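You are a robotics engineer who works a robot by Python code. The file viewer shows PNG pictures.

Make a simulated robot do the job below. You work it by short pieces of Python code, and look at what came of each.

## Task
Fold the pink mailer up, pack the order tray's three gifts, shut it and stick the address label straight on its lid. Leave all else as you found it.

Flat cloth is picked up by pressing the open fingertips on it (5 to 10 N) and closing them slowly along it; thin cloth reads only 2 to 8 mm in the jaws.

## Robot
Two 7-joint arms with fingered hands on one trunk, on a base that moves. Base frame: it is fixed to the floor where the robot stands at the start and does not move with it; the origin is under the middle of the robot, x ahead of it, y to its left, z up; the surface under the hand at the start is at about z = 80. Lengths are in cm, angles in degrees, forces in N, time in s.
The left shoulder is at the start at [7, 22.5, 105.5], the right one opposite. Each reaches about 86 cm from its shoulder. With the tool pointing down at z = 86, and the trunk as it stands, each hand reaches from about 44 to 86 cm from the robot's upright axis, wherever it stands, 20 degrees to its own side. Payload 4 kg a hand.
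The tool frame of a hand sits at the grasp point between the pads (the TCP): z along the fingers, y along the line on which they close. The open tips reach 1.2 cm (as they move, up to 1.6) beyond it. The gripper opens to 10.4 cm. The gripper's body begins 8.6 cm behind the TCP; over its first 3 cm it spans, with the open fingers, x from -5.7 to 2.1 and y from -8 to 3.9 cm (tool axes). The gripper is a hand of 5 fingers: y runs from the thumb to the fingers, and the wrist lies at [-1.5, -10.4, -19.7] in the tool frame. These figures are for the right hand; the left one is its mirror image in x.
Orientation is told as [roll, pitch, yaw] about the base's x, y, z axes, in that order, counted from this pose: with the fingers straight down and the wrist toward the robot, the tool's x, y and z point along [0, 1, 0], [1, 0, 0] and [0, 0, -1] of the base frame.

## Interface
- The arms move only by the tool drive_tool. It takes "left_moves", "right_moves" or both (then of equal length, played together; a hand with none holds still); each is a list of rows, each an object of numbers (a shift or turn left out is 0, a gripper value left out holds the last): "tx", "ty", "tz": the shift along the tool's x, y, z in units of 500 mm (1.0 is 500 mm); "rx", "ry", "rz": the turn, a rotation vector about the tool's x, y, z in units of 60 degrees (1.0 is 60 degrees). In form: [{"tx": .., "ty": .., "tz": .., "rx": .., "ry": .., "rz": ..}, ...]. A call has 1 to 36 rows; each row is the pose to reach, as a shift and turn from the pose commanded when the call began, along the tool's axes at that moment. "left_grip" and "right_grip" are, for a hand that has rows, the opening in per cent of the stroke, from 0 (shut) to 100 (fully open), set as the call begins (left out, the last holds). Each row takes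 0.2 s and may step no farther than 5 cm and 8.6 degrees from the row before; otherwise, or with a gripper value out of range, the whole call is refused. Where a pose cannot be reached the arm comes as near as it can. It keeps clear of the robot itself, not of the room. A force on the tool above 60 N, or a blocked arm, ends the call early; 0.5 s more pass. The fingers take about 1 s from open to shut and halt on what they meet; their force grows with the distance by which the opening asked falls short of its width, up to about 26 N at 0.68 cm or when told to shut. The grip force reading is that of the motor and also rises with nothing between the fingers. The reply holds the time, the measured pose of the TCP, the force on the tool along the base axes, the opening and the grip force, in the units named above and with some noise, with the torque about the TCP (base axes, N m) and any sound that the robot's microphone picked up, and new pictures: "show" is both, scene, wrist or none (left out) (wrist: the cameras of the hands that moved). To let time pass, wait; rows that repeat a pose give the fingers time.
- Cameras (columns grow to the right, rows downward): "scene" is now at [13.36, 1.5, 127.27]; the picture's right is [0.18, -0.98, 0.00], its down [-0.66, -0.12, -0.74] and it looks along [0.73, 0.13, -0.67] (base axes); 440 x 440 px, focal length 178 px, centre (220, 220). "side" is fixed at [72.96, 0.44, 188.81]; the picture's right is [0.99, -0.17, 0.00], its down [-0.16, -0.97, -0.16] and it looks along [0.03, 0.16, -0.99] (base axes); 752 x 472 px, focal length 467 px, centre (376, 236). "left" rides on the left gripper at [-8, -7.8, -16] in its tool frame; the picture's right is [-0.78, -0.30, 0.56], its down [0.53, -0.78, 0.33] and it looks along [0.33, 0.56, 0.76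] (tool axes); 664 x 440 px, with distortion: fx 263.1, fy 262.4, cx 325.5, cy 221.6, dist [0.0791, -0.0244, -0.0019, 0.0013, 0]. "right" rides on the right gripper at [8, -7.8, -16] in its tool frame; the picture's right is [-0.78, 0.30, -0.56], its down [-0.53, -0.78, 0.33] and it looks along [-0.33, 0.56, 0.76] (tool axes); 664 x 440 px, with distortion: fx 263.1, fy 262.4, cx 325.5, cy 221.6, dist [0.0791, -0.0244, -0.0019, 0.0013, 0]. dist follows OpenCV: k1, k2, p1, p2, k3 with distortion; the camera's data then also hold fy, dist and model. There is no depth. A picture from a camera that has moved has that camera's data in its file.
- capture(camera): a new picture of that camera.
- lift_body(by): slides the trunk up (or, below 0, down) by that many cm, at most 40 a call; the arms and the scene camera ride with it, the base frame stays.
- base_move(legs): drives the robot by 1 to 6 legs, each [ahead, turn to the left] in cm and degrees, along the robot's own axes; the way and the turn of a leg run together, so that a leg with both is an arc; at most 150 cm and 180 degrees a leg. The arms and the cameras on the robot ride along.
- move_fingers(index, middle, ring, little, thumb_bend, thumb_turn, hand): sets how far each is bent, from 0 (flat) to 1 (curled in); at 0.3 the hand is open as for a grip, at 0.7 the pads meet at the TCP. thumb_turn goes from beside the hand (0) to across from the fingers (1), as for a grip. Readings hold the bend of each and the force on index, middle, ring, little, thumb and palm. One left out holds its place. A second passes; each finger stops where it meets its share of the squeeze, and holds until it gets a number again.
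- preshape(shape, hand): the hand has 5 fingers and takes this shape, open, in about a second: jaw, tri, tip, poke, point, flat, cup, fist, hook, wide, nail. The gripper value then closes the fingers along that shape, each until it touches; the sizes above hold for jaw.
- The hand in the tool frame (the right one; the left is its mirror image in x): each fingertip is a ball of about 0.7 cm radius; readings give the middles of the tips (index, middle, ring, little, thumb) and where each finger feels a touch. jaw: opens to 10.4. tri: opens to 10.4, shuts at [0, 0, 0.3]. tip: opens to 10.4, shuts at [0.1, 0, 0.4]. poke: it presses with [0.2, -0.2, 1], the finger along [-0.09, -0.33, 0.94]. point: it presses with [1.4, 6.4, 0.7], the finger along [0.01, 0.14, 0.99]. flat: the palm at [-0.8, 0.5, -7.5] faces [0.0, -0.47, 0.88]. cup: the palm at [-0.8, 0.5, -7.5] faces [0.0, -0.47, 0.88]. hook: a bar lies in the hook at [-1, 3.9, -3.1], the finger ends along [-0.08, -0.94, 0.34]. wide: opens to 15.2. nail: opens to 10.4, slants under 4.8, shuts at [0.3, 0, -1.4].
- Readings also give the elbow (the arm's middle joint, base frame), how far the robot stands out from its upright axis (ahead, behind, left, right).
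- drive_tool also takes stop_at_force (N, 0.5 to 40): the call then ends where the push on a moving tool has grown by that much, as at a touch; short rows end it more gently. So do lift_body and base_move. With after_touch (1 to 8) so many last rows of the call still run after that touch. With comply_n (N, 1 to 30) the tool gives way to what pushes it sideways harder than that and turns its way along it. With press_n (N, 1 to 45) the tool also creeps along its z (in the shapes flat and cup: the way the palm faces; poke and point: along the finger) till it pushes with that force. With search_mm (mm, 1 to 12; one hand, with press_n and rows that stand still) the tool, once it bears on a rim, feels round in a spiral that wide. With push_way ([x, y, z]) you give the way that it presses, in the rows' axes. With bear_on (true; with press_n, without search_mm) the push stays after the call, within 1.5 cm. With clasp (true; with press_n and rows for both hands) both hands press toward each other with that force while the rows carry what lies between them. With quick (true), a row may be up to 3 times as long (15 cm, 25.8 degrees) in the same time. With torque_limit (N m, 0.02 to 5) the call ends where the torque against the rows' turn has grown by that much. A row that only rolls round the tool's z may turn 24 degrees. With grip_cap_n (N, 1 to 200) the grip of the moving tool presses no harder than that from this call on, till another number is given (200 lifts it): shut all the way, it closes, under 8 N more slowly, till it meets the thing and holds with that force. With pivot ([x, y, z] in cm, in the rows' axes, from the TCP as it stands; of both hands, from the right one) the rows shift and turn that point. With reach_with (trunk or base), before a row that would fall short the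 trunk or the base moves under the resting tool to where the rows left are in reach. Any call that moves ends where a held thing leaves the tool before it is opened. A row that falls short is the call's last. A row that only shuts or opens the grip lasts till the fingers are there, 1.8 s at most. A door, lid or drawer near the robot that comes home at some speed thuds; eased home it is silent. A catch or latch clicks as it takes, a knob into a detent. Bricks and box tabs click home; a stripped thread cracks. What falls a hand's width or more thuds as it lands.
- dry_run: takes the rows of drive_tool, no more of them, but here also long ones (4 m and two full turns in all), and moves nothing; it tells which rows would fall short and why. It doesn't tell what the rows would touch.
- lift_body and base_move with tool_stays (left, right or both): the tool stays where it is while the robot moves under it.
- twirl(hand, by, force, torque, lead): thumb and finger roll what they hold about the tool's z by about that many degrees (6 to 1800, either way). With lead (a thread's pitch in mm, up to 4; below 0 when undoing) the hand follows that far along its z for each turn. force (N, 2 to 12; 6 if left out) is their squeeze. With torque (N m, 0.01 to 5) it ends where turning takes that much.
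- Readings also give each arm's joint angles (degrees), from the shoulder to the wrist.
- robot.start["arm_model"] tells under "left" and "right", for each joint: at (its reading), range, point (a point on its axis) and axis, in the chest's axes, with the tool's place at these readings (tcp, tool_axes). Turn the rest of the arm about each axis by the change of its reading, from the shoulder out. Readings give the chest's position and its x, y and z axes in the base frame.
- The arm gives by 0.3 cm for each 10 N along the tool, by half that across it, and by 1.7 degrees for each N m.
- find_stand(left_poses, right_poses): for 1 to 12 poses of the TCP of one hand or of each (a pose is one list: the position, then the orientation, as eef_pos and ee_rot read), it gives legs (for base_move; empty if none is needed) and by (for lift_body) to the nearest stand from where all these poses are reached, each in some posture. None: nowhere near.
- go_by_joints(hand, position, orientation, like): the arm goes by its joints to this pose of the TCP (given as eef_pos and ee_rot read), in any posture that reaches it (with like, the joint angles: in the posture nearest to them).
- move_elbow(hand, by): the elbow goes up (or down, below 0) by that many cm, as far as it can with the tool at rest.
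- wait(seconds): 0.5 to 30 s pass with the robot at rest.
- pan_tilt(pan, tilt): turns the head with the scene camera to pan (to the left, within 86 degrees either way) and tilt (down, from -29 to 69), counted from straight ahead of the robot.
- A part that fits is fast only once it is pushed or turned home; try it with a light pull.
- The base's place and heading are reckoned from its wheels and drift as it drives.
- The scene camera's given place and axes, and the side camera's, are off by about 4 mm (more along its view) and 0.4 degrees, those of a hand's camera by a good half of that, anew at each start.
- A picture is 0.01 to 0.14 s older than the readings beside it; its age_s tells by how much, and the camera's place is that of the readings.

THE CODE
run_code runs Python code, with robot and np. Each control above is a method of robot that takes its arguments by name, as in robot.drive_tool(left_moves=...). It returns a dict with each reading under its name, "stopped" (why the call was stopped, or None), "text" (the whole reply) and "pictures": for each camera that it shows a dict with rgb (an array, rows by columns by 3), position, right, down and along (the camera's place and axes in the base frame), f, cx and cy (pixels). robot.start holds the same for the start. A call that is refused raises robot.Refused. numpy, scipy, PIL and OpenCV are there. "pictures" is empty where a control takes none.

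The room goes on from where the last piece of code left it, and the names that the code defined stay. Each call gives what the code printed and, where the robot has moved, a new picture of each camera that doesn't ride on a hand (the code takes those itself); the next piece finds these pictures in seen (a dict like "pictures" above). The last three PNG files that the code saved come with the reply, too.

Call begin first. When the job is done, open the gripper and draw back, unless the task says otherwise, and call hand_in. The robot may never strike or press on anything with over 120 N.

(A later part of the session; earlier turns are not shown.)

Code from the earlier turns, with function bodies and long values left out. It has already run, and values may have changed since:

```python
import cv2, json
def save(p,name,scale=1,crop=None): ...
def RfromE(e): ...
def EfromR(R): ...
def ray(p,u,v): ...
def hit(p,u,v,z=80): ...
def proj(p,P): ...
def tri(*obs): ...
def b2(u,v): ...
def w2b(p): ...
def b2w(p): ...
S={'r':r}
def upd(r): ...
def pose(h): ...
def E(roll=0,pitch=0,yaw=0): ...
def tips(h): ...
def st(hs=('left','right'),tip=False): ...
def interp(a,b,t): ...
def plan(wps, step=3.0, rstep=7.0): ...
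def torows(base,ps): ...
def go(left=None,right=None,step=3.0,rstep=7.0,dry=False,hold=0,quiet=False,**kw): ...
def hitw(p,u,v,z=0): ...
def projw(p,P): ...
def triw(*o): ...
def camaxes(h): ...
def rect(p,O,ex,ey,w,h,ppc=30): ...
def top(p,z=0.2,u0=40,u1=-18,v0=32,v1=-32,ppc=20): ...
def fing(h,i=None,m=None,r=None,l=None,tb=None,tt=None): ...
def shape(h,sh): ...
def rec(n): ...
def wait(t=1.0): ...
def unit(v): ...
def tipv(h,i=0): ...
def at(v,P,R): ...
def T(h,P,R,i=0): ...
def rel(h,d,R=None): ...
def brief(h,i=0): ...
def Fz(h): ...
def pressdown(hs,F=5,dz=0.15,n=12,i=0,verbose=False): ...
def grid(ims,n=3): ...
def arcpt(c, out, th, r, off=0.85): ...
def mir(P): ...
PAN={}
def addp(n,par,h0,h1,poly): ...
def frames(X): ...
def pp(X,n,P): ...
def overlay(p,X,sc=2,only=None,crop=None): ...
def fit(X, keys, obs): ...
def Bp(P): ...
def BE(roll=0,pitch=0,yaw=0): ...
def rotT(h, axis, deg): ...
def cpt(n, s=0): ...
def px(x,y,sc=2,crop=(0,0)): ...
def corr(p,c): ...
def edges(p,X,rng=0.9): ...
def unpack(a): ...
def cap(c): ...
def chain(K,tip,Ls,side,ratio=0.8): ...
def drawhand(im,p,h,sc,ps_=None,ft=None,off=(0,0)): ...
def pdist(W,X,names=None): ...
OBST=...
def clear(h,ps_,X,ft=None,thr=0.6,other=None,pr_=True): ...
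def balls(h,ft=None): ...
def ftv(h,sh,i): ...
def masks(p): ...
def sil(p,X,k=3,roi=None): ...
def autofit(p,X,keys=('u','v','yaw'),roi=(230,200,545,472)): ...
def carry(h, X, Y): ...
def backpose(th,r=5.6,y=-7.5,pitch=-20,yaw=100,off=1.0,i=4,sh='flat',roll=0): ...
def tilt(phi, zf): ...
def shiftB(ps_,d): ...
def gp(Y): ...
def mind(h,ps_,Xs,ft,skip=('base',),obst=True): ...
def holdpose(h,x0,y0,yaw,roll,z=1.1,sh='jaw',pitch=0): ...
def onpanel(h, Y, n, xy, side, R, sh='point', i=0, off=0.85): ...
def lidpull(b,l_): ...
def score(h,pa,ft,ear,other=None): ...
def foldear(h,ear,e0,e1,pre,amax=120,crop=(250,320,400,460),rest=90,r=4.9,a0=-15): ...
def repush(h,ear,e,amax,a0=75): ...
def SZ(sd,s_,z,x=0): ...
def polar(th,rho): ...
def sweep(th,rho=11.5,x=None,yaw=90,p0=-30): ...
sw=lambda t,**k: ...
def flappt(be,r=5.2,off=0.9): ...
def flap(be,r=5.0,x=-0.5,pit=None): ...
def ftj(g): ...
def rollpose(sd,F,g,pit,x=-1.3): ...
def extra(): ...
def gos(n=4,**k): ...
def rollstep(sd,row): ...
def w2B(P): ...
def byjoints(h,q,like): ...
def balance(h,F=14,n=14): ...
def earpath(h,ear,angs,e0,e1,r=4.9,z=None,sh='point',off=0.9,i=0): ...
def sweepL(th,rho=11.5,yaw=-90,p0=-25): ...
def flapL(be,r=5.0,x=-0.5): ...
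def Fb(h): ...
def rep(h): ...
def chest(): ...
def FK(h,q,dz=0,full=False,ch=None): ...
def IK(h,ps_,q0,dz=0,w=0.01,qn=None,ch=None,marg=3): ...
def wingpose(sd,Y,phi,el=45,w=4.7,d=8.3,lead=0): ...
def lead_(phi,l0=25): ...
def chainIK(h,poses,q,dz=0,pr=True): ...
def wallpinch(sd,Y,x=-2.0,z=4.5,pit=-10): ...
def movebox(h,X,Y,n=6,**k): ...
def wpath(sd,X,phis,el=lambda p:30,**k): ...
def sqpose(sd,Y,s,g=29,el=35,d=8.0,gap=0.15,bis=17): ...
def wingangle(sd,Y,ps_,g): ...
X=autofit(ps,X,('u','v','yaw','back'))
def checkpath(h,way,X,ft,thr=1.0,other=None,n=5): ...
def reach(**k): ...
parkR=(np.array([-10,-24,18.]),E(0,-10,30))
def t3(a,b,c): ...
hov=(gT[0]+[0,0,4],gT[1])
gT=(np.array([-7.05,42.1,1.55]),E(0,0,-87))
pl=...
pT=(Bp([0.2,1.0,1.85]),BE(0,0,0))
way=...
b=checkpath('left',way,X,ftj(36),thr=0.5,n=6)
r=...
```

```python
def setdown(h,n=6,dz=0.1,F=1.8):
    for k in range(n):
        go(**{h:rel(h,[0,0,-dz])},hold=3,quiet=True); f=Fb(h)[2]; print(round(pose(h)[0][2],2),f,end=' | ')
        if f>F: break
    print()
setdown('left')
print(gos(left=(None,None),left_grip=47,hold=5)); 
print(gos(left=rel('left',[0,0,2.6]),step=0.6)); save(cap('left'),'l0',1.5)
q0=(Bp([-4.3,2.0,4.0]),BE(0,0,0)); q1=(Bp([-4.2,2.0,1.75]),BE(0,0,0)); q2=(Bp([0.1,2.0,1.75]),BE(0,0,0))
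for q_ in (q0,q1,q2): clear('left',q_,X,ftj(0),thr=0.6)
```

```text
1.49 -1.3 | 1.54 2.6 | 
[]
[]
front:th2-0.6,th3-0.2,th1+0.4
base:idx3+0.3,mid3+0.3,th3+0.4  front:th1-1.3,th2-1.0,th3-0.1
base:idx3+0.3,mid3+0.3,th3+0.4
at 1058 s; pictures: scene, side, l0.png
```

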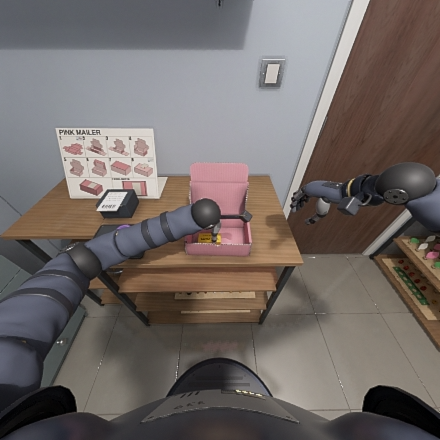

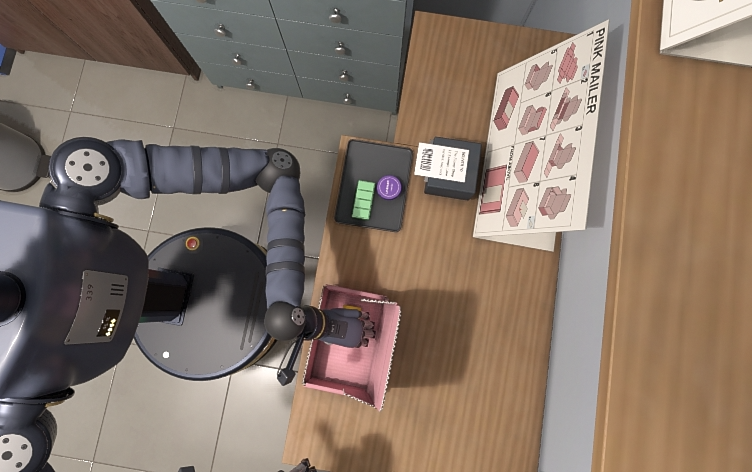

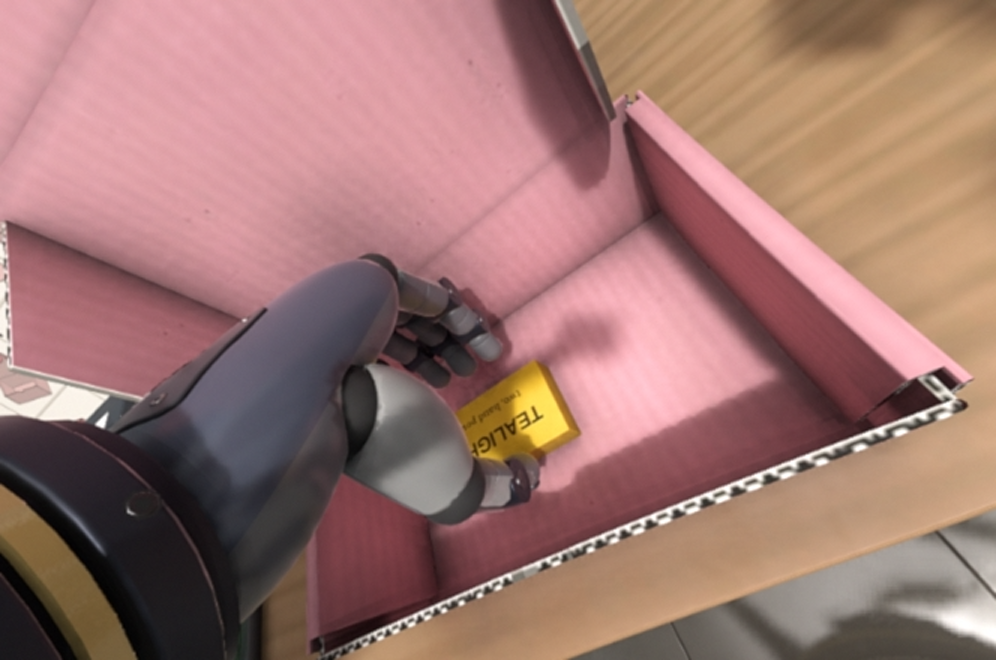

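```python
print(gos(left=(Bp([-0.2,2.6,4.2]),BE(0,0,0)),left_grip=0,step=1,hold=6))
r=go(left=(Bp([-0.2,2.6,2.6]),BE(0,0,0)),step=0.2,stop_at_force=2,quiet=True); rep('left')
z=pose('left')[0][2]
r=go(left=(None,None),hold=4,press_n=3,quiet=True); rep('left'); z=pose('left')[0][2]
r=go(left=(Bp([2.0,3.0,z]),BE(0,0,0)),step=0.2,press_n=3,quiet=True); rep('left'); print(extra())
print(gos(left=[rel('left',[0,0,1.5]),(Bp([-2.0,2.2,4.0]),BE(0,0,0))],step=0.8,hold=1))
pl=cap('left'); save(overlay(pl,X,1.5,only=['base','back','front']),'l'); pr=cap('right'); save(overlay(pr,X,3,only=['base','back','front'],crop=(20,0,350,260)),'r')
```

```text
[]
w 0.0 ff [0.0, 0.0, 0.0, 0.0, 0.1, 0.0] Fb [-0.1 -0.   1.4] tcpB [-0.35  2.47  3.15] tipsB [[0.07, 1.79, 2.68], [0.18, 3.53, 2.8], [-0.57, 2.56, 2.93]]
w 0.0 ff [0.0, 0.1, 0.0, 0.0, 0.1, 0.1] Fb [0.6 0.7 1.8] tcpB [-0.34  2.43  3.13] tipsB [[0.08, 1.75, 2.66], [0.19, 3.49, 2.79], [-0.56, 2.52, 2.91]]
w 0.0 ff [0.1, 0.0, 0.1, 0.0, 0.0, 0.1] Fb [-1.1  0.2  3.8] tcpB [2.11 3.09 3.08] tipsB [[2.52, 2.32, 2.63], [2.63, 4.15, 2.74], [1.89, 3.18, 2.86]]
[]
[]
at 1069 s; pictures: scene, side, l.png, r.png
```

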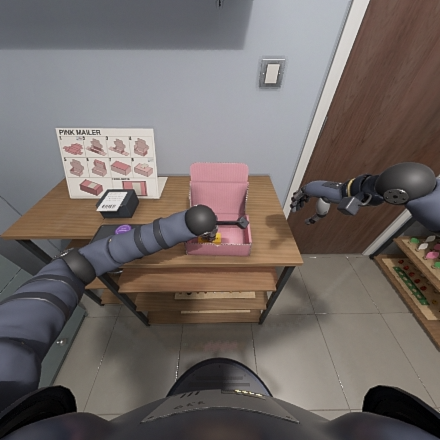

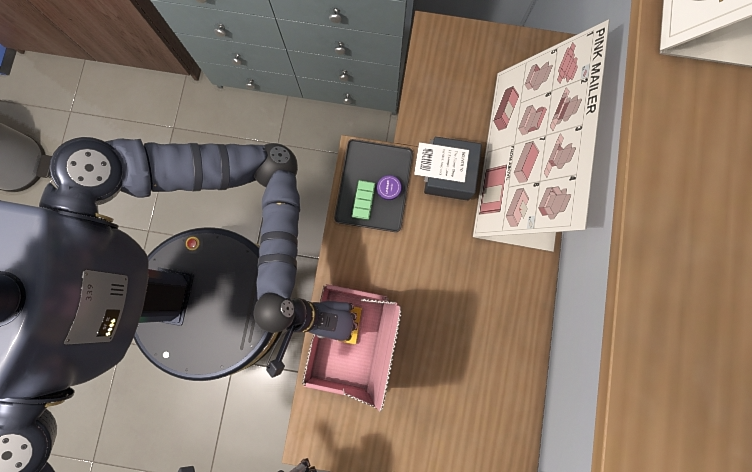

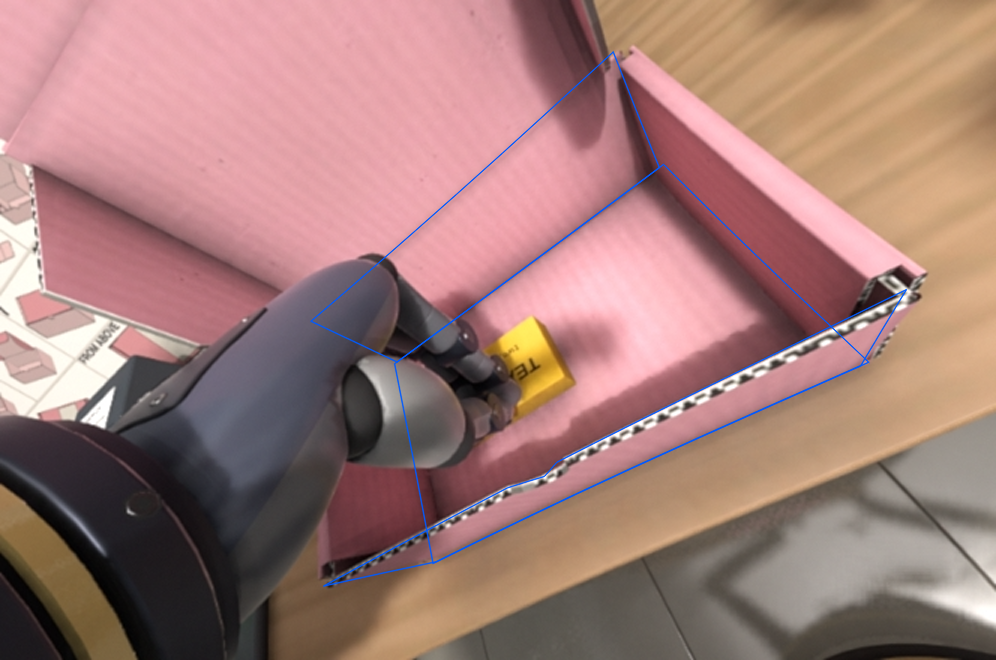

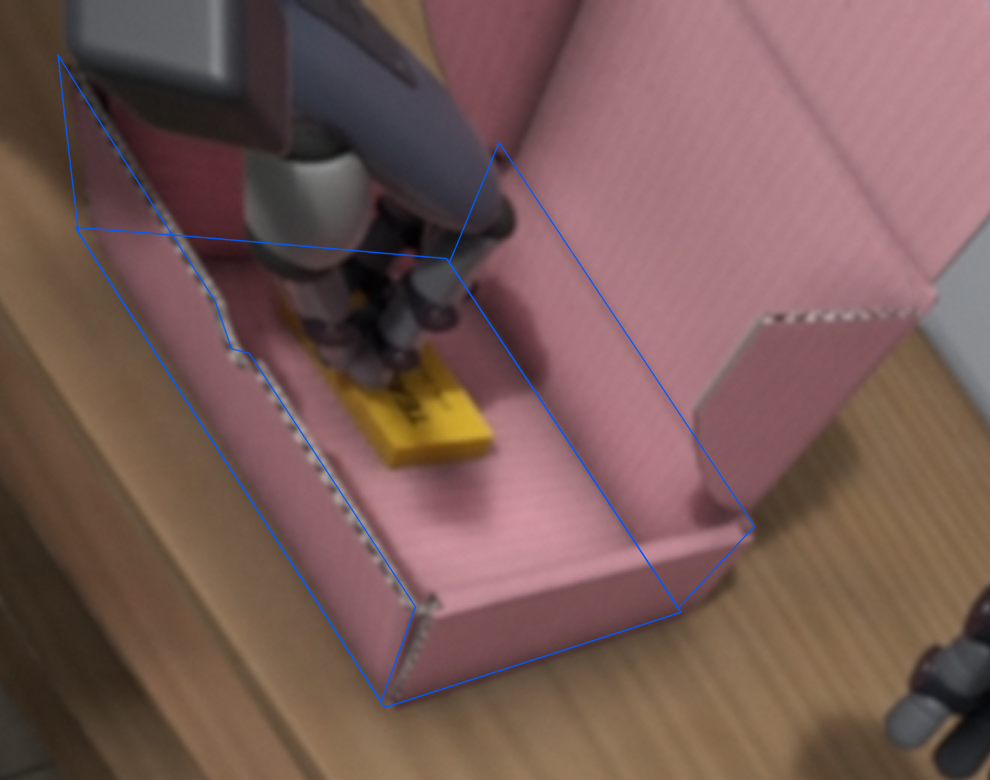

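```python
wl=[(Bp([-2.5,2.2,10]),BE(0,0,0)),(Bp([-6.5,4,12]),BE(0,0,0)),(Bp([-6.5,16,12]),BE(0,0,0)),(np.array([-7,30.6,9.]),E(0,0,0))]
b=checkpath('left',wl,X,ftj(0),thr=0.5)
if not b and reach(left=wl): print(gos(left=wl,step=2))
ps=cap('side'); X=autofit(ps,X,('u','v','yaw'))
def blob(p,col,z,roi=None):
    hsv=cv2.cvtColor(p['rgb'],cv2.COLOR_RGB2HSV); H,Sa,V=[hsv[...,i].astype(int) for i in range(3)]
    m={'tea':(H>17)&(H<35)&(Sa>165)&(V>120),'bar':(H>45)&(H<80)&(Sa>50)&(V>90),'tin':(H>125)&(H<148)&(Sa>80)}[col]
    if roi: mm=np.zeros_like(m); mm[roi[1]:roi[3],roi[0]:roi[2]]=1; m&=mm
    m=cv2.morphologyEx(m.astype(np.uint8),cv2.MORPH_CLOSE,np.ones((3,3),np.uint8))
    n,lab,stt,_=cv2.connectedComponentsWithStats(m); k=1+np.argmax(stt[1:,4]); ys,xs=np.nonzero(lab==k)
    P=np.array([hitw(p,x,y,z) for x,y in zip(xs,ys)]); return P
def inbox(p,col,z,roi=(290,270,420,420)):
    P=w2B(blob(p,col,z,roi))[:,:2]; c=P.mean(0); w_,v_=np.linalg.eigh(np.cov((P-c).T)); ang=np.degrees(np.arctan2(v_[1,1],v_[0,1]))%180
    print(col,'centre',c.round(2),'long axis',round(ang,1),'size',np.sqrt(12*w_).round(1),'x',P[:,0].min().round(1),P[:,0].max().round(1),'y',P[:,1].min().round(1),P[:,1].max().round(1)); return c,ang
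cT,aT=inbox(ps,'tea',1.9)
save(overlay(ps,X,5,only=['base'],crop=(295,270,420,420)),'o'); save(cap('left'),'l',1.5)
```

```text
path left clear
every row is in reach
left fingertips at the last pose, as now bent (base frame): [[73.0, 24.1, 88.5], [73.7, 25.8, 88.6], [74.1, 27.3, 88.8], [74.8, 28.8, 90.1], [72.7, 25.0, 88.7]]
[]
{'u': -5.04, 'v': -0.12, 'yaw': -2.18}
tea centre [-0.57  3.2 ] long axis 91.8 size [0.7 6.5] x -1.0 -0.2 y 0.2 6.4
at 1073 s; pictures: scene, side, o.png, l.png
```

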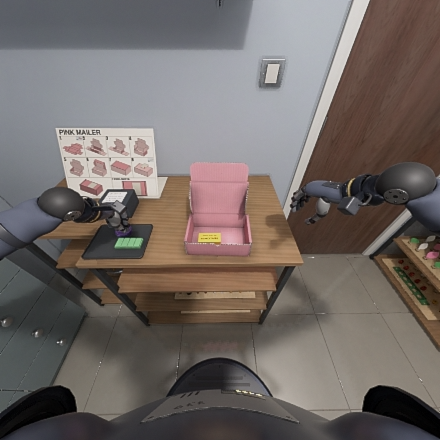

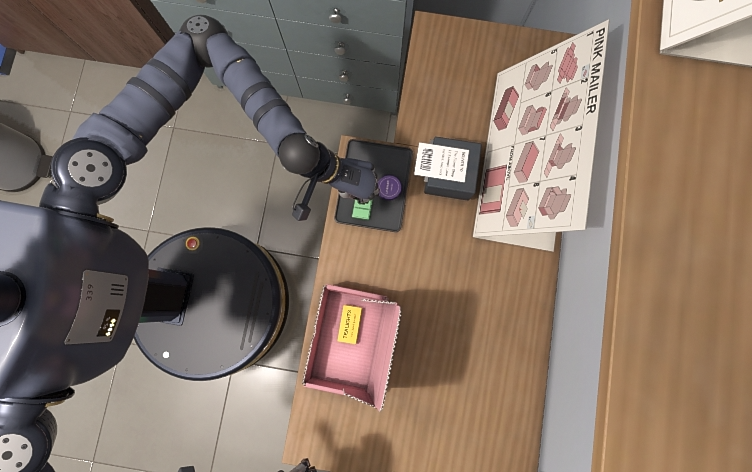

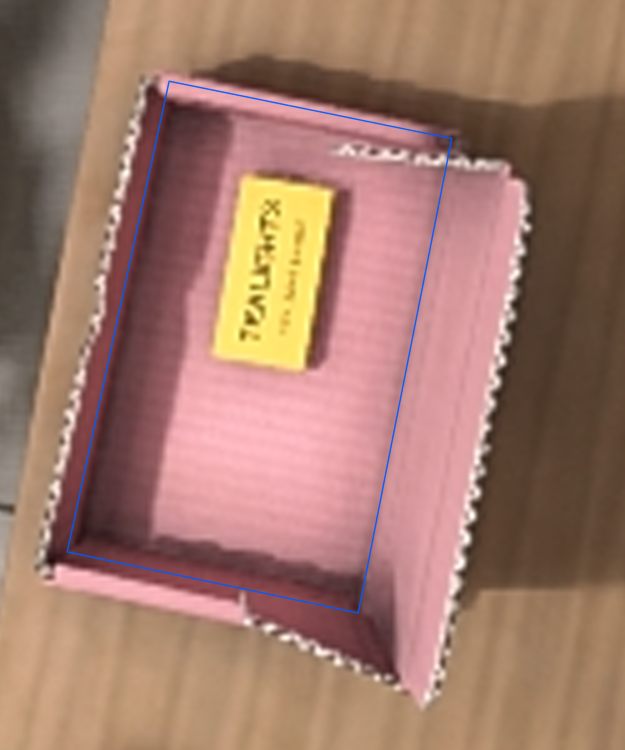

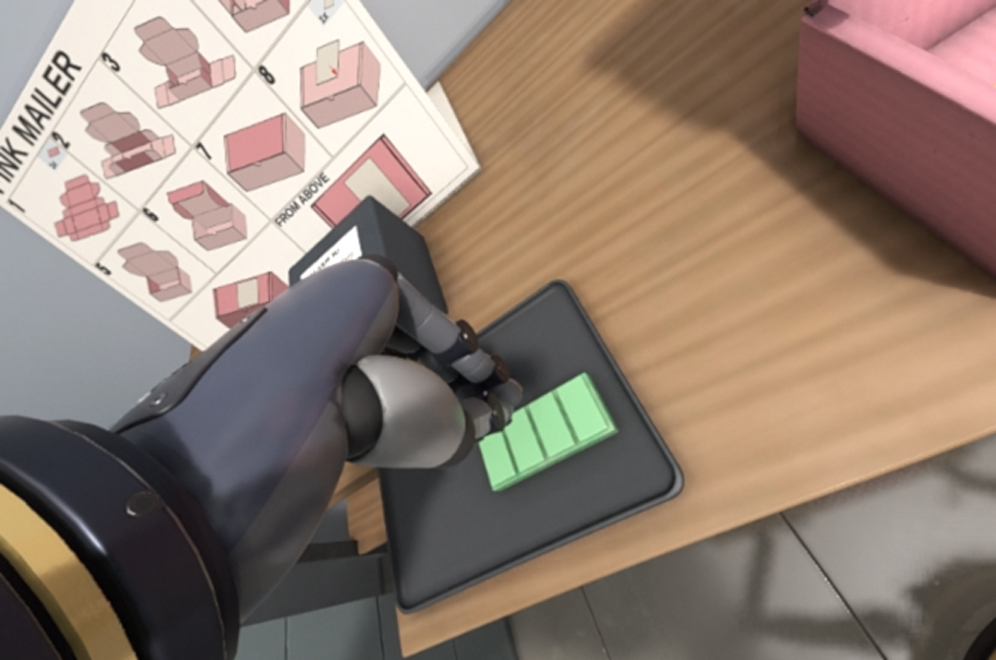

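```python
C=np.array([w2B(hitw(ps,*px(x,y,5,(295,270)),2.0)) for x,y in [(243,174),(334,186),(304,370),(212,357)]]); print(C.round(2),C.mean(0))
def blob(p,col,z,roi=None):
    r_,g_,b_=[p['rgb'][...,i].astype(int) for i in range(3)]
    m={'tea':(g_-b_>45)&(r_-g_<0.9*(g_-b_)-15)&(r_>g_)&(g_>0.7*r_),'bar':(g_-r_>12)&(g_-b_>12),'tin':(b_-g_>25)&(b_-r_>8)}[col]
    if roi: mm=np.zeros_like(m); mm[roi[1]:roi[3],roi[0]:roi[2]]=1; m&=mm
    m=ndi.binary_fill_holes(cv2.morphologyEx(m.astype(np.uint8),cv2.MORPH_CLOSE,np.ones((3,3),np.uint8))).astype(np.uint8)
    n,lab,stt,_=cv2.connectedComponentsWithStats(m); k=1+np.argmax(stt[1:,4]); ys,xs=np.nonzero(lab==k)
    return np.array([hitw(p,x,y,z) for x,y in zip(xs,ys)])
import scipy.ndimage as ndi
cT,aT=inbox(ps,'tea',1.9)
c=C.mean(0)
gR=(Bp([c[0],c[1]+0.9,1.6]),BE(0,0,1.5)); pR=(Bp([-0.5,2.8,1.6]),BE(0,0,91.5))
clear('right',gR,X,ftj(48),thr=0.8); clear('right',pR,X,ftj(47),thr=0.8)
for t in (0.25,0.5,0.75):
    q_=interp((Bp([-0.5,1.5,2.4]),gR[1]),(Bp([-0.5,1.5,2.4]),pR[1]),t); clear('right',q_,X,ftj(38),thr=0.8)
wr=[(Bp([-8,-12,12]),BE(0,0,15)),(Bp([-6,2,11]),gR[1]),(gR[0]+[0,0,7],gR[1]),(gR[0]+[0,0,2.5],gR[1])]
b=checkpath('right',wr,X,ftj(48),thr=0.5,other=(pose('left'),))
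reach(right=wr+[gR,(Bp([-0.5,1.5,2.4]),gR[1]),(Bp([-0.5,1.5,2.4]),pR[1]),pR])
```

```text
[[-2.29  7.31  2.  ]
 [ 1.89  7.6   2.  ]
 [ 2.23 -0.71  2.  ]
 [-1.96 -0.97  2.  ]] [-0.03  3.31  2.  ]
tea centre [-0.01  3.25] long axis 91.8 size [4.2 8.1] x -2.2 2.2 y -0.8 7.4
base:idx3+0.1,mid3+0.2,th3+0.2,ring3+0.6  back:mid2+0.7,mid1+0.7,ring2+0.8,ring1+0.8  table:idx3+0.5,mid3+0.5,th3+0.5
base:idx3+0.1,mid3+0.2,th3+0.2,ring3+0.6  wingR:wrist-0.6  table:idx3+0.5,mid3+0.5,th3+0.5
clear
clear
clear
path right clear
every row is in reach
right fingertips at the last pose, as now bent (base frame): [[65.6, 0.6, 81.1], [67.1, -0.1, 81.1], [68.8, -0.5, 81.5], [70.3, -0.8, 82.7], [64.5, -4.4, 81.2]]
at 1073 s; pictures: scene, side
```

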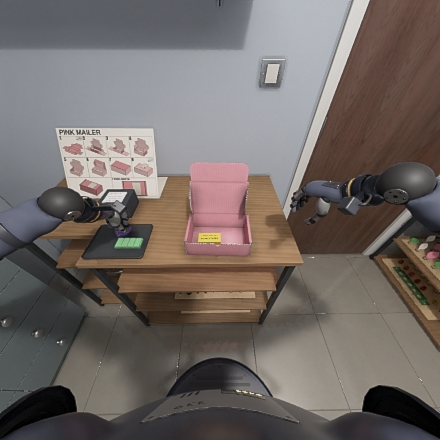

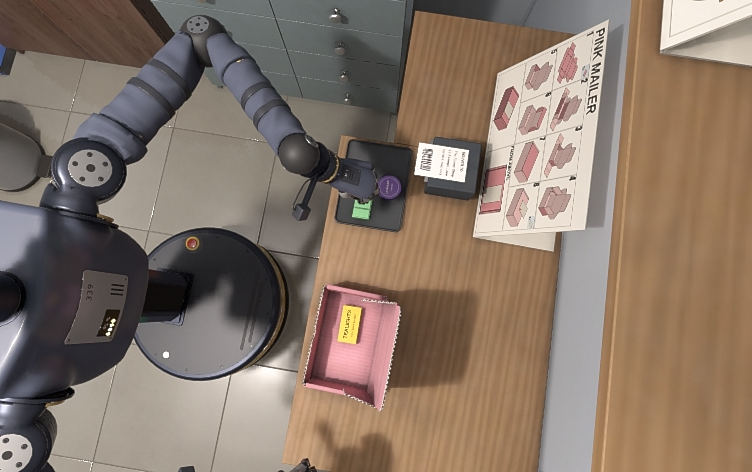

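```python
gR=(Bp([c[0],c[1]+1.5,1.6]),BE(0,0,1.8)); pR=(Bp([-1.0,3.2,1.6]),BE(0,0,78))
clear('right',gR,X,ftj(48),thr=1.2); clear('right',pR,X,ftj(47),thr=1.2); clear('right',(pR[0]+[0,0,2.5],pR[1]),X,ftj(47),thr=1.2)
wr=[(Bp([-8,-12,12]),BE(0,0,15)),(Bp([-6,3,11]),gR[1]),(gR[0]+[0,0,7],gR[1]),(gR[0]+[0,0,2.5],gR[1])]
b=checkpath('right',wr,X,ftj(48),thr=0.4,other=(pose('left'),))
if not b:
    print(gos(right=wr,right_grip=49,step=2,hold=1))
    r=go(right=gR,step=0.3,stop_at_force=3,hold=1,quiet=True); rep('right')
    if not r.get('stopped'):
        print(gos(right=(None,None),right_grip=0,grip_cap_n=12,hold=6)); rep('right')
        z0=pose('right')[0][2]
        r=go(right=[rel('right',[0,0,0.8]),(Bp([-0.6,3.0,2.4]),BE(0,0,25)),(pR[0]+[0,0,0.8],pR[1]),(pR[0]+[0,0,0.15],pR[1])],step=0.5,rstep=4,hold=1,quiet=True); print(extra()); rep('right')
        setdown('right',n=4)
        print(gos(right=(None,None),right_grip=47,hold=5)); print(gos(right=rel('right',[0,0,2.4]),step=0.6))
    save(cap('right'),'r',1.5)
```

```text
base:idx3+0.1,mid3+0.2,th3+0.2,ring3+0.6  front:th1+1.1  back:mid2+0.7,mid1+0.7,ring2+0.8,ring1+0.8  table:idx3+0.5,mid3+0.5,th3+0.5,ring3+0.9
base:idx3+0.1,mid3+0.2,th3+0.2,ring3+0.6  earBL:mid2+1.2,mid1+1.2  innerL:mid2+0.8,mid1+0.8,idx2+1.0,idx1+1.0  wingR:wrist+1.1  table:idx3+0.5,mid3+0.5,th3+0.5,ring3+0.9
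spineL:mid2+0.8,mid1+0.8,idx2+1.0,idx1+1.0  innerL:mid2+0.8,mid1+0.8,idx2+1.0,idx1+1.0
path right clear
[]
w 5.0 ff [0.5, 0.1, 0.1, 0.0, 0.0, 0.0] Fb [-0.2 -0.2  0.3] tcpB [0.08 4.88 1.57] tipsB [[3.24, 5.58, 1.1], [3.28, 3.89, 1.07], [-3.3, 4.8, 1.31]]
[]
w 3.56 ff [6.3, 3.6, 1.8, 0.0, 11.9, 0.0] Fb [0.2 0.1 0.5] tcpB [0.09 4.9  1.57] tipsB [[2.58, 5.63, 1.2], [2.55, 3.91, 1.16], [-2.56, 4.93, 1.37]]
[]
w 3.54 ff [6.0, 4.3, 1.9, 0.1, 12.2, 0.0] Fb [-0.1 -0.6  0.1] tcpB [-1.07  3.06  1.51] tipsB [[-1.17, 5.65, 1.15], [0.37, 5.36, 1.14], [-1.67, 0.36, 1.13]]
1.53 0.1 | 1.48 1.5 | 1.48 4.6 | 
[]
[]
at 1095 s; pictures: scene, side, r.png
```

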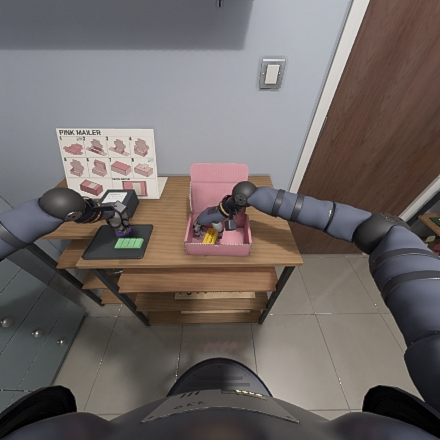

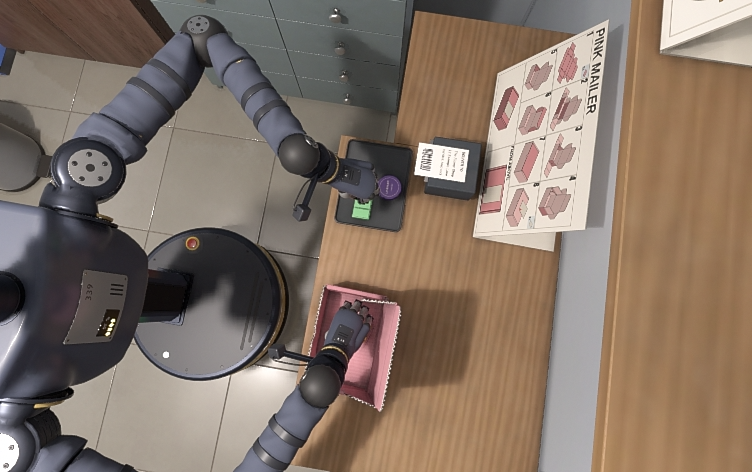

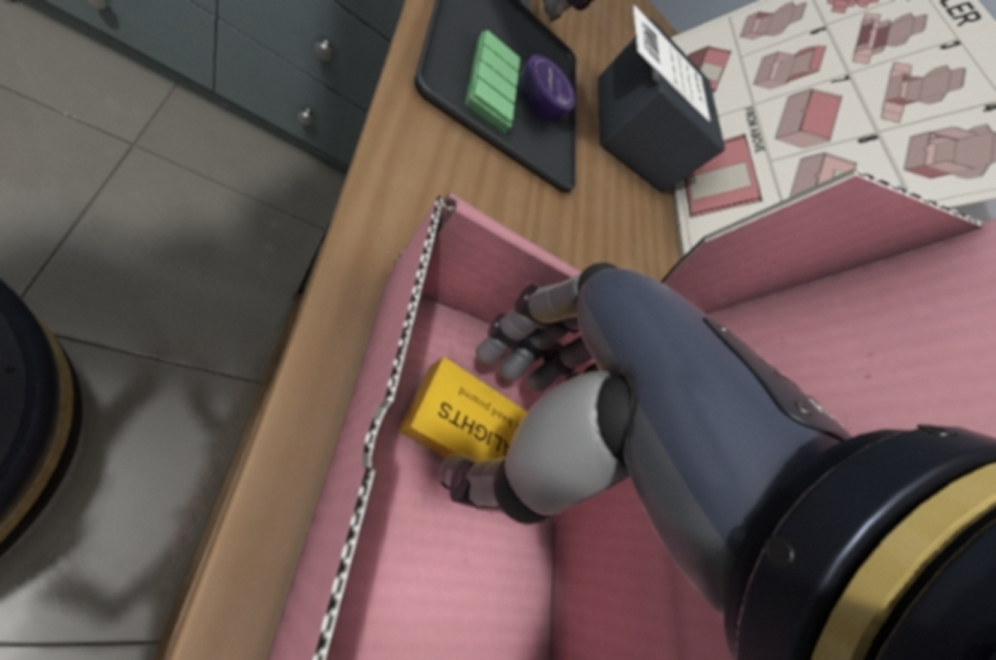

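```python
Rp=BE(0,0,-6)
s0=(Bp([0.3,-1.8,4.0]),Rp); s1=(Bp([0.3,-1.8,1.7]),Rp); s2=(Bp([0.3,3.15,1.7]),Rp)
for q_ in (s0,s1,s2): clear('right',q_,X,ftj(36),thr=0.7)
w=[(Bp([-0.8,1.5,4.1]),BE(0,0,40)),s0]
print(gos(right=(None,None),right_grip=36,hold=3))
b=checkpath('right',w,X,ftj(36),thr=0.4)
if not b and reach(right=w+[s1,s2]):
    print(gos(right=w,step=1,rstep=5))
    r=go(right=s1,step=0.4,stop_at_force=3,quiet=True); rep('right')
    if not r.get('stopped'):
        r=go(right=s2,step=0.3,hold=1,quiet=True); rep('right')
        w=[(Bp([0.0,1.5,2.5]),Rp),(Bp([-1.0,0,10]),Rp),(Bp([-7,-4,12]),Rp),parkR]
        b=checkpath('right',w,X,ftj(36),thr=0.4)
        if not b: print(gos(right=w,step=2))
ps=cap('side'); X=autofit(ps,X,('u','v','yaw')); cT,aT=inbox(ps,'tea',1.9)
save(overlay(ps,X,5,only=['base'],crop=(295,270,420,420)),'o')
```

```text
clear
base:idx3+0.2,mid3+0.3,th3+0.3,ring3+0.7  table:idx3+0.6,mid3+0.6,th3+0.6
base:idx3+0.2,mid3+0.3,th3+0.3,ring3+0.7  table:idx3+0.6,mid3+0.6,th3+0.6
[]
path right clear
every row is in reach
right fingertips at the last pose, as now bent (base frame): [[68.8, -2.5, 81.4], [67.9, -4.0, 81.4], [67.3, -5.5, 81.8], [66.8, -7.0, 83.0], [63.8, -0.6, 81.5]]
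[]
w 3.78 ff [0.1, 0.1, 0.1, 0.0, 0.0, 0.1] Fb [ 0.4  0.  -1.1] tcpB [ 0.45 -1.88  1.81] tipsB [[3.09, -1.53, 1.46], [2.82, -3.23, 1.36], [-2.24, -1.65, 1.47]]
w 3.78 ff [0.2, 0.0, 0.0, 0.0, 0.2, 0.0] Fb [-0.3 -0.8  0.1] tcpB [0.32 3.26 1.58] tipsB [[2.96, 3.6, 1.23], [2.68, 1.9, 1.13], [-2.37, 3.5, 1.24]]
path right 
   0/0.2 base:idx3+0.3,mid3+0.3,th3+0.4
{'u': -5.04, 'v': -0.12, 'yaw': -2.19}
tea centre [-0.08  6.99] long axis 171.7 size [2.8 6.5] x -3.6 3.6 y 5.3 8.5
at 1106 s; pictures: scene, side, o.png
```

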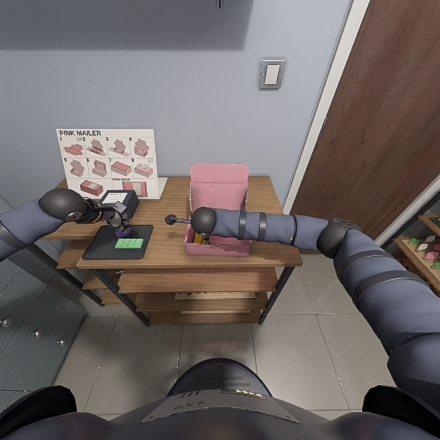

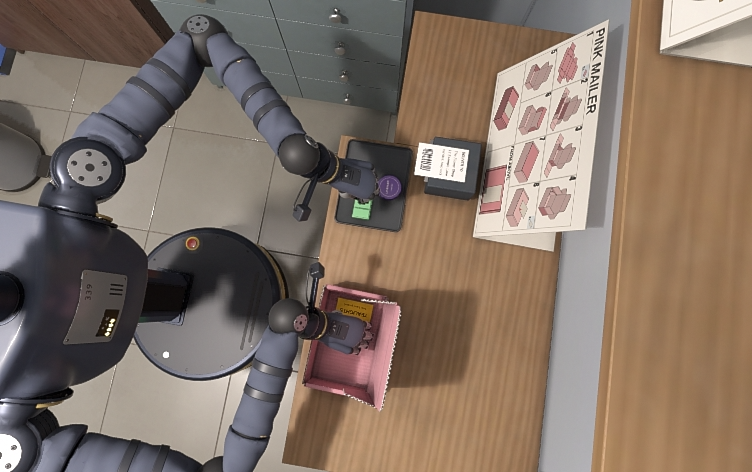

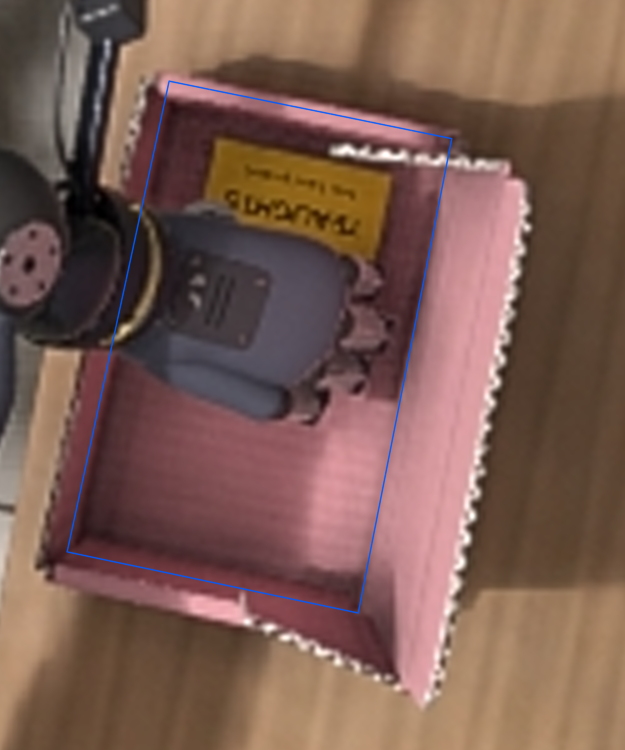

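```python
print(gos(right=w,step=2))
ps=cap('side'); cT,aT=inbox(ps,'tea',1.9)
def boxobst(name,c,hx,hy,top):
    P=Bp([c[0],c[1],0]); OBST[name]=([P[0]-hx,P[1]-hy,0],[P[0]+hx,P[1]+hy,top])
boxobst('teaB',cT,4.2,2.15,2.05)
gB=(np.array([-6.7,30.6,1.5]),E(0,0,0)); clear('left',gB,X,ftj(46),thr=0.5)
pB=(Bp([-1.0,-3.2,1.5]),BE(0,0,-78)); clear('left',pB,X,ftj(45),thr=1.0)
print(gos(left=(gB[0]+[0,0,3],gB[1]),left_grip=46,step=1.5,hold=4))
pl=cap('left'); save(pl,'l',2); save(top(pl,1.3,4,-14,42,24,40),'t')
```

```text
[]
tea centre [0.27 6.6 ] long axis 179.8 size [4.2 8.3] x -3.9 4.4 y 4.5 8.7
table:idx3+0.4,mid3+0.4,th3+0.4  tray:idx3+0.1,mid3+0.1,th3+0.1,ring3+0.5  bar:idx3+0.4,th3+0.5,mid3+0.5  tin:ring3-0.0,ring2+0.1,lit3+0.1  tin2:lit3+0.1  tin3:ring3-0.3,ring2-0.3
base:idx3+0.0,mid3+0.1,th3+0.1,ring3+0.5  wingL:wrist+1.0  innerR:mid2+0.8,mid1+0.8  table:idx3+0.4,mid3+0.4,th3+0.4,ring3+0.8
[]
at 1112 s; pictures: scene, side, l.png, t.png
```

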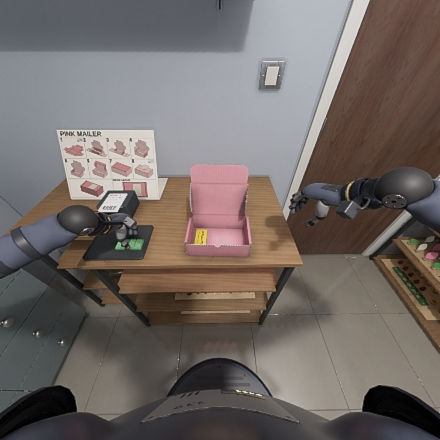

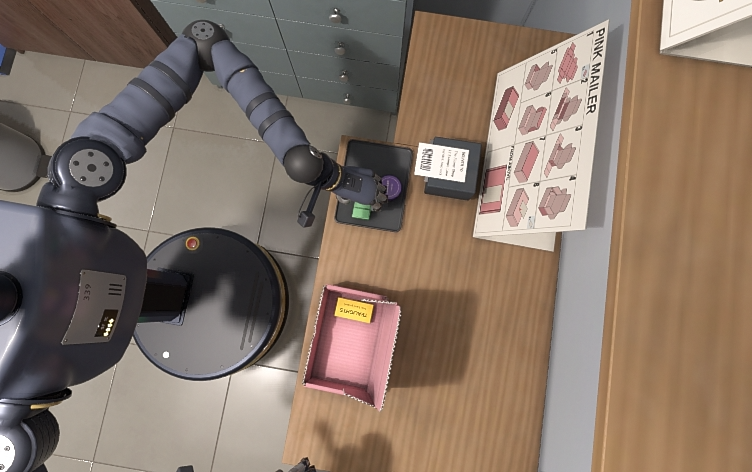

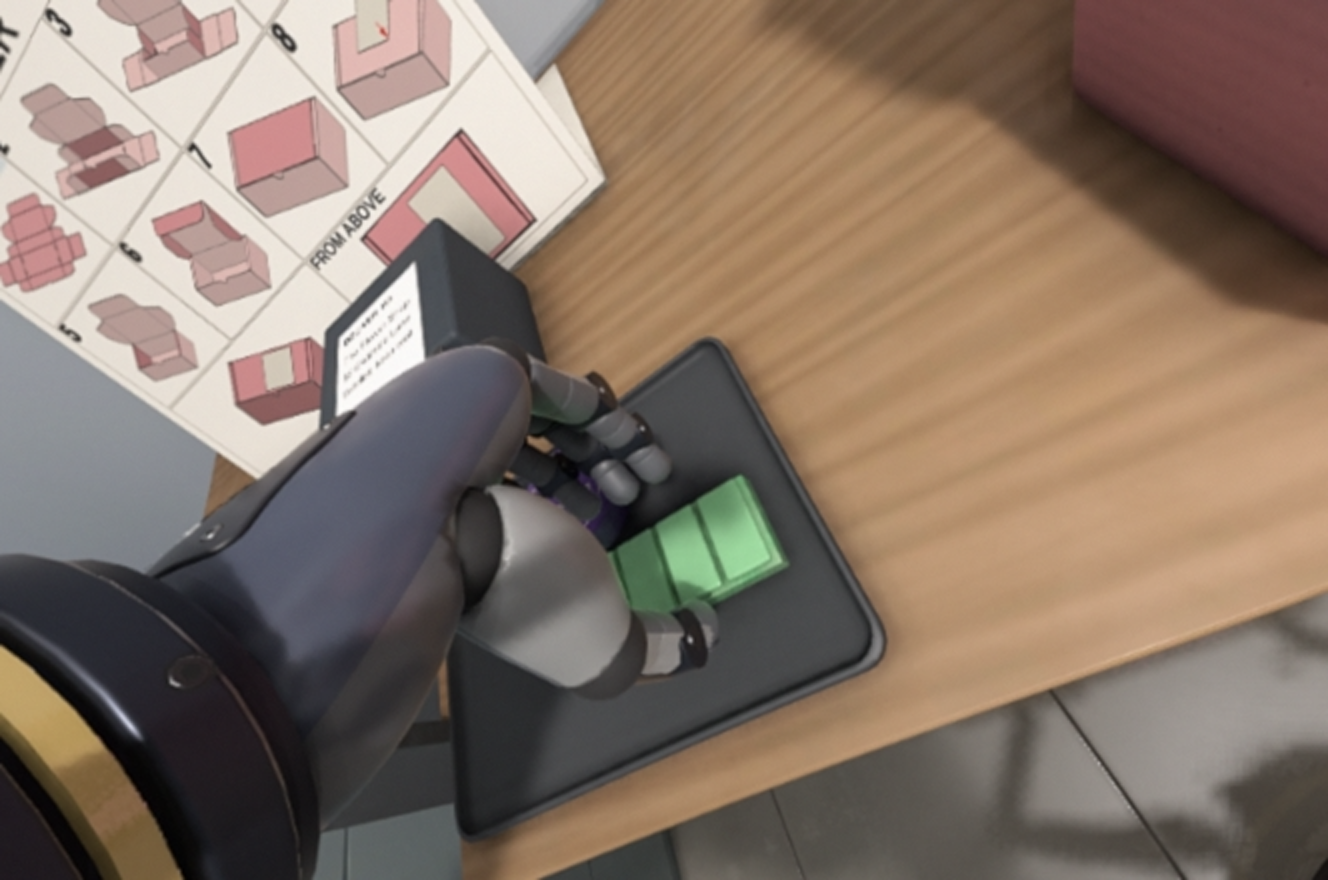

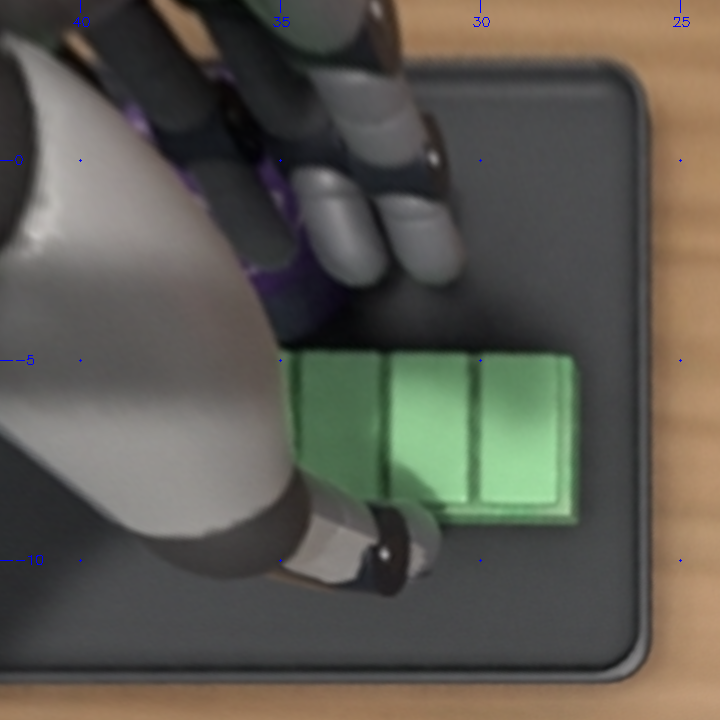

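```python
gB=(np.array([-6.7,30.25,1.5]),E(0,0,0))
gos(left=(gB[0]+[0,0,1.6],gB[1]),step=0.7)
r=go(left=gB,step=0.25,stop_at_force=3,hold=1); print(tips('left').round(2).tolist())
if not r.get('stopped'):
    setdown('left',n=3,dz=0.08,F=1.5)
    if Fb('left')[2]>1.5: go(left=rel('left',[0,0,0.1]),hold=2,quiet=True)
    print(gos(left=(None,None),left_grip=0,grip_cap_n=10,hold=7)); st('left',tip=True); zB=pose('left')[0][2]
    print(gos(left=rel('left',[0,0,3]),step=0.5,hold=2)); st('left')
    save(cap('left'),'l',1.5)
```

```text
STOPPED: stopped in row 8 (left hand): the force on the tool changed by as much as was asked; the commanded pose now lies on the row's line, as far along as the tool got
  > left joints allow a turn about the tool's z of: [200.0, -130.0]
  > stopped in row 8 (left hand): the force on the tool changed by as much as was asked; the commanded pose now lies on the row's line, as far along as the tool got
left p [-6.7  30.11  1.6 ] e [ 0.1 -0.2  0.1] F [ 0.4 -0.2  0.8] w 4.63 gf 0.0 ff [0.4, 0.3, 0.1, 0.1, 0.0, 0.1] q [48, 68, -60, 115, 43, -63, 53] elb [-40.  52.  23.]
[[-3.63, 29.52, 1.22], [-3.61, 31.21, 1.19], [-3.62, 32.81, 1.71], [-3.41, 34.31, 2.82], [-9.87, 30.14, 1.34]]
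at 1116 s; pictures: scene, side
```

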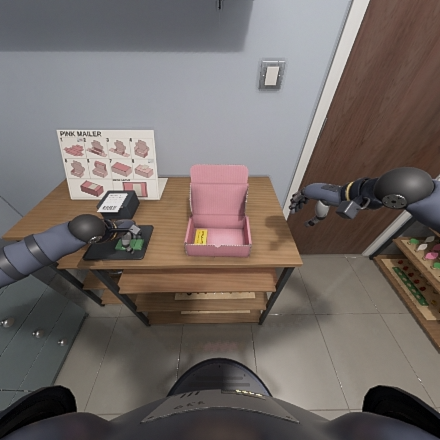

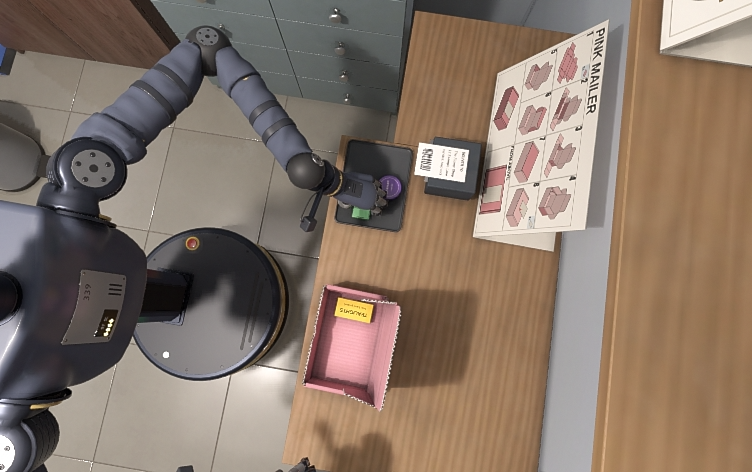

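```python
print(gos(left=(None,None),left_grip=0,grip_cap_n=10,hold=7)); st('left',tip=True); zB=pose('left')[0][2]
print(gos(left=rel('left',[0,0,3]),step=0.5,hold=2)); st('left')
save(cap('left'),'l',1.5)
```

```text
[]
  > left joints allow a turn about the tool's z of: [200.0, -130.0]
left p [-6.69 30.1   1.61] e [ 0.1 -0.2  0.1] F [0.2 0.1 1.2] w 3.39 gf 10.5 ff [5.7, 2.9, 1.2, 0.0, 10.9, 0.0] q [48, 68, -60, 115, 44, -63, 53] elb [-40.  52.  23.]
   tips [[-4.32, 29.52, 1.25], [-4.33, 31.2, 1.25], [-4.35, 32.85, 1.62], [-4.55, 34.34, 2.89], [-9.37, 29.98, 1.27]] bend [0.57, 0.57, 0.58, 0.62, 0.57, 1.0]
[]
  > left joints allow a turn about the tool's z of: [210.0, -120.0]
left p [-6.74 30.16  4.5 ] e [ 0.1 -0.2  0.1] F [-0.  -0.5 -1. ] w 3.35 gf 10.1 ff [5.4, 3.2, 1.0, 0.0, 9.7, 0.0] q [50, 68, -58, 117, 47, -66, 51] elb [-40.  53.  24.]
at 1119 s; pictures: scene, side, l.png
```

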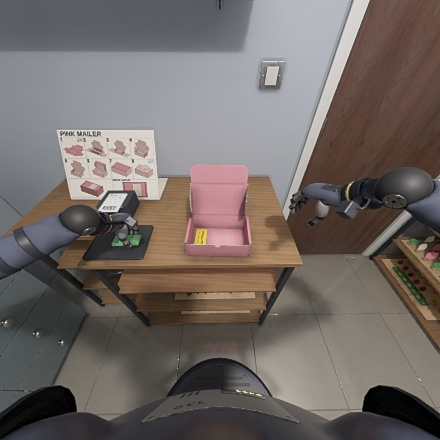

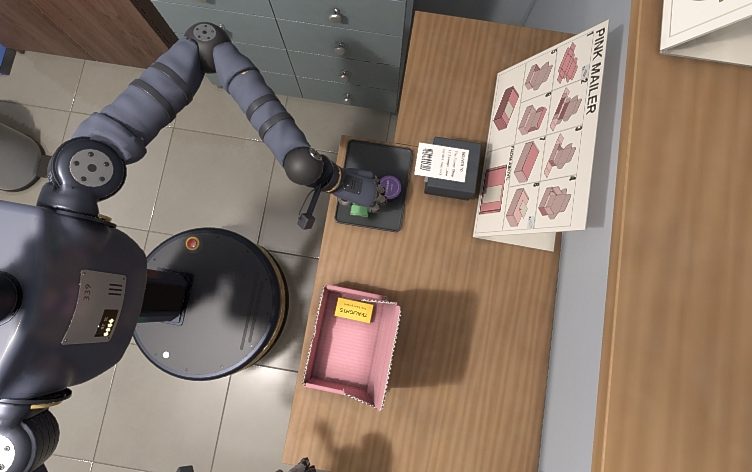

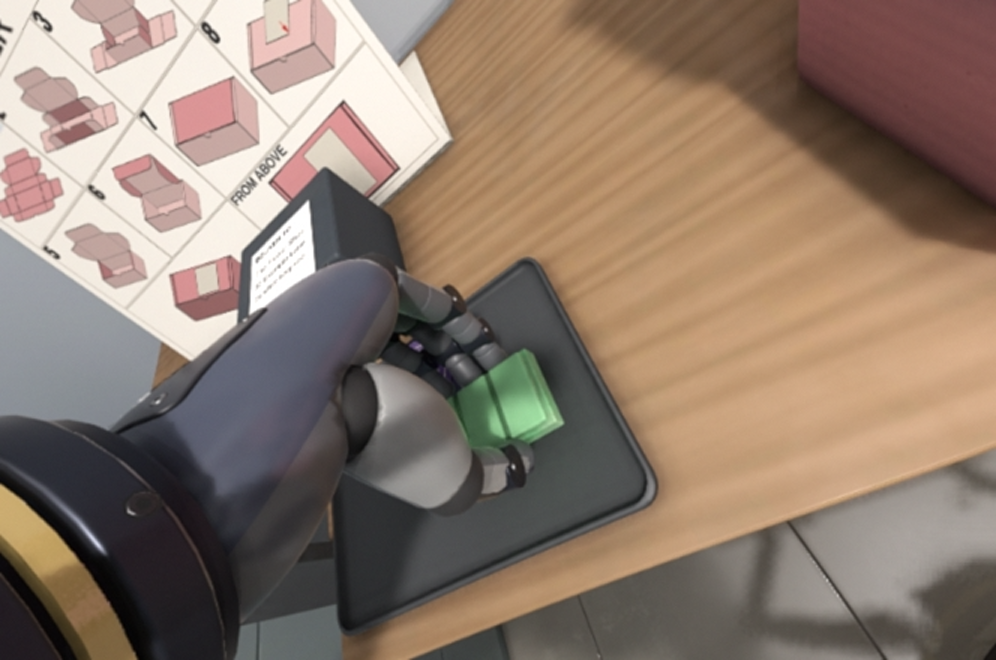

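```python
OBST.pop('bar',None)
pB=(Bp([-1.35,-3.2,1.45]),BE(0,0,-78))
way=[(pose('left')[0]+[0,0,6.5],pose('left')[1]),(Bp([-7,18,11]),BE(0,0,-20)),(Bp([-7,6,11]),BE(0,0,-40)),(Bp([-4,-3,10.5]),pB[1]),(Bp([-1.35,-3.2,9.5]),pB[1]),(pB[0]+[0,0,0.5],pB[1])]
b=checkpath('left',way,X,ftj(34),thr=0.4,n=6,other=(pose('right'),))
def heldclear(way,corn,start):
    cur=start; m=[]
    for w_ in way:
        for t in np.linspace(0,1,7)[1:]:
            P=interp(cur,w_,t); D=pdist(np.array(corn)@P[1].T+P[0],X,[k for k in PAN if k!='base']); k=min(D,key=lambda k:D[k].min()); m.append((round(float(D[k].min()),1),k))
        cur=w_
    print('held min',min(m))
heldclear(way,[[a,b_,c_] for a in np.linspace(-2.5,6.8,6) for b_ in(-2.1,2.1) for c_ in(0,1.15)],pose('left'))
if reach(left=way+[pB]) and not b:
    r=go(left=way[:4],step=1.5,rstep=4,quiet=True); print(extra())
    if not r.get('stopped'): r=go(left=way[4:],step=0.7,hold=1,quiet=True); print(extra())
    if not r.get('stopped'):
        rep('left'); setdown('left',n=8,dz=0.12)
        print(gos(left=(None,None),left_grip=45,hold=5)); print(gos(left=rel('left',[0,0,2.0]),step=0.6))
    save(cap('left'),'l',1.5); save(cap('right'),'r',3,crop=(20,0,350,260))
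```

```text
path left clear
held min (0.9, 'back')
every row is in reach
left fingertips at the last pose, as now bent (base frame): [[61.6, -9.6, 81.2], [63.2, -10.0, 81.2], [64.8, -10.1, 81.6], [66.4, -10.0, 82.8], [62.9, -4.8, 81.3]]
[]
[]
w 3.39 ff [6.3, 3.0, 1.2, 0.0, 10.3, 0.0] Fb [ 0.7 -0.1 -0.5] tcpB [-1.33 -2.94  1.8 ] tipsB [[-1.41, -5.38, 1.42], [0.27, -5.17, 1.32], [-1.89, -0.4, 1.52]]
1.79 0.4 | 1.69 -0.2 | 1.7 0.0 | 1.42 0.9 | 1.39 4.1 | 
[]
[]
at 1138 s; pictures: scene, side, l.png, r.png
```

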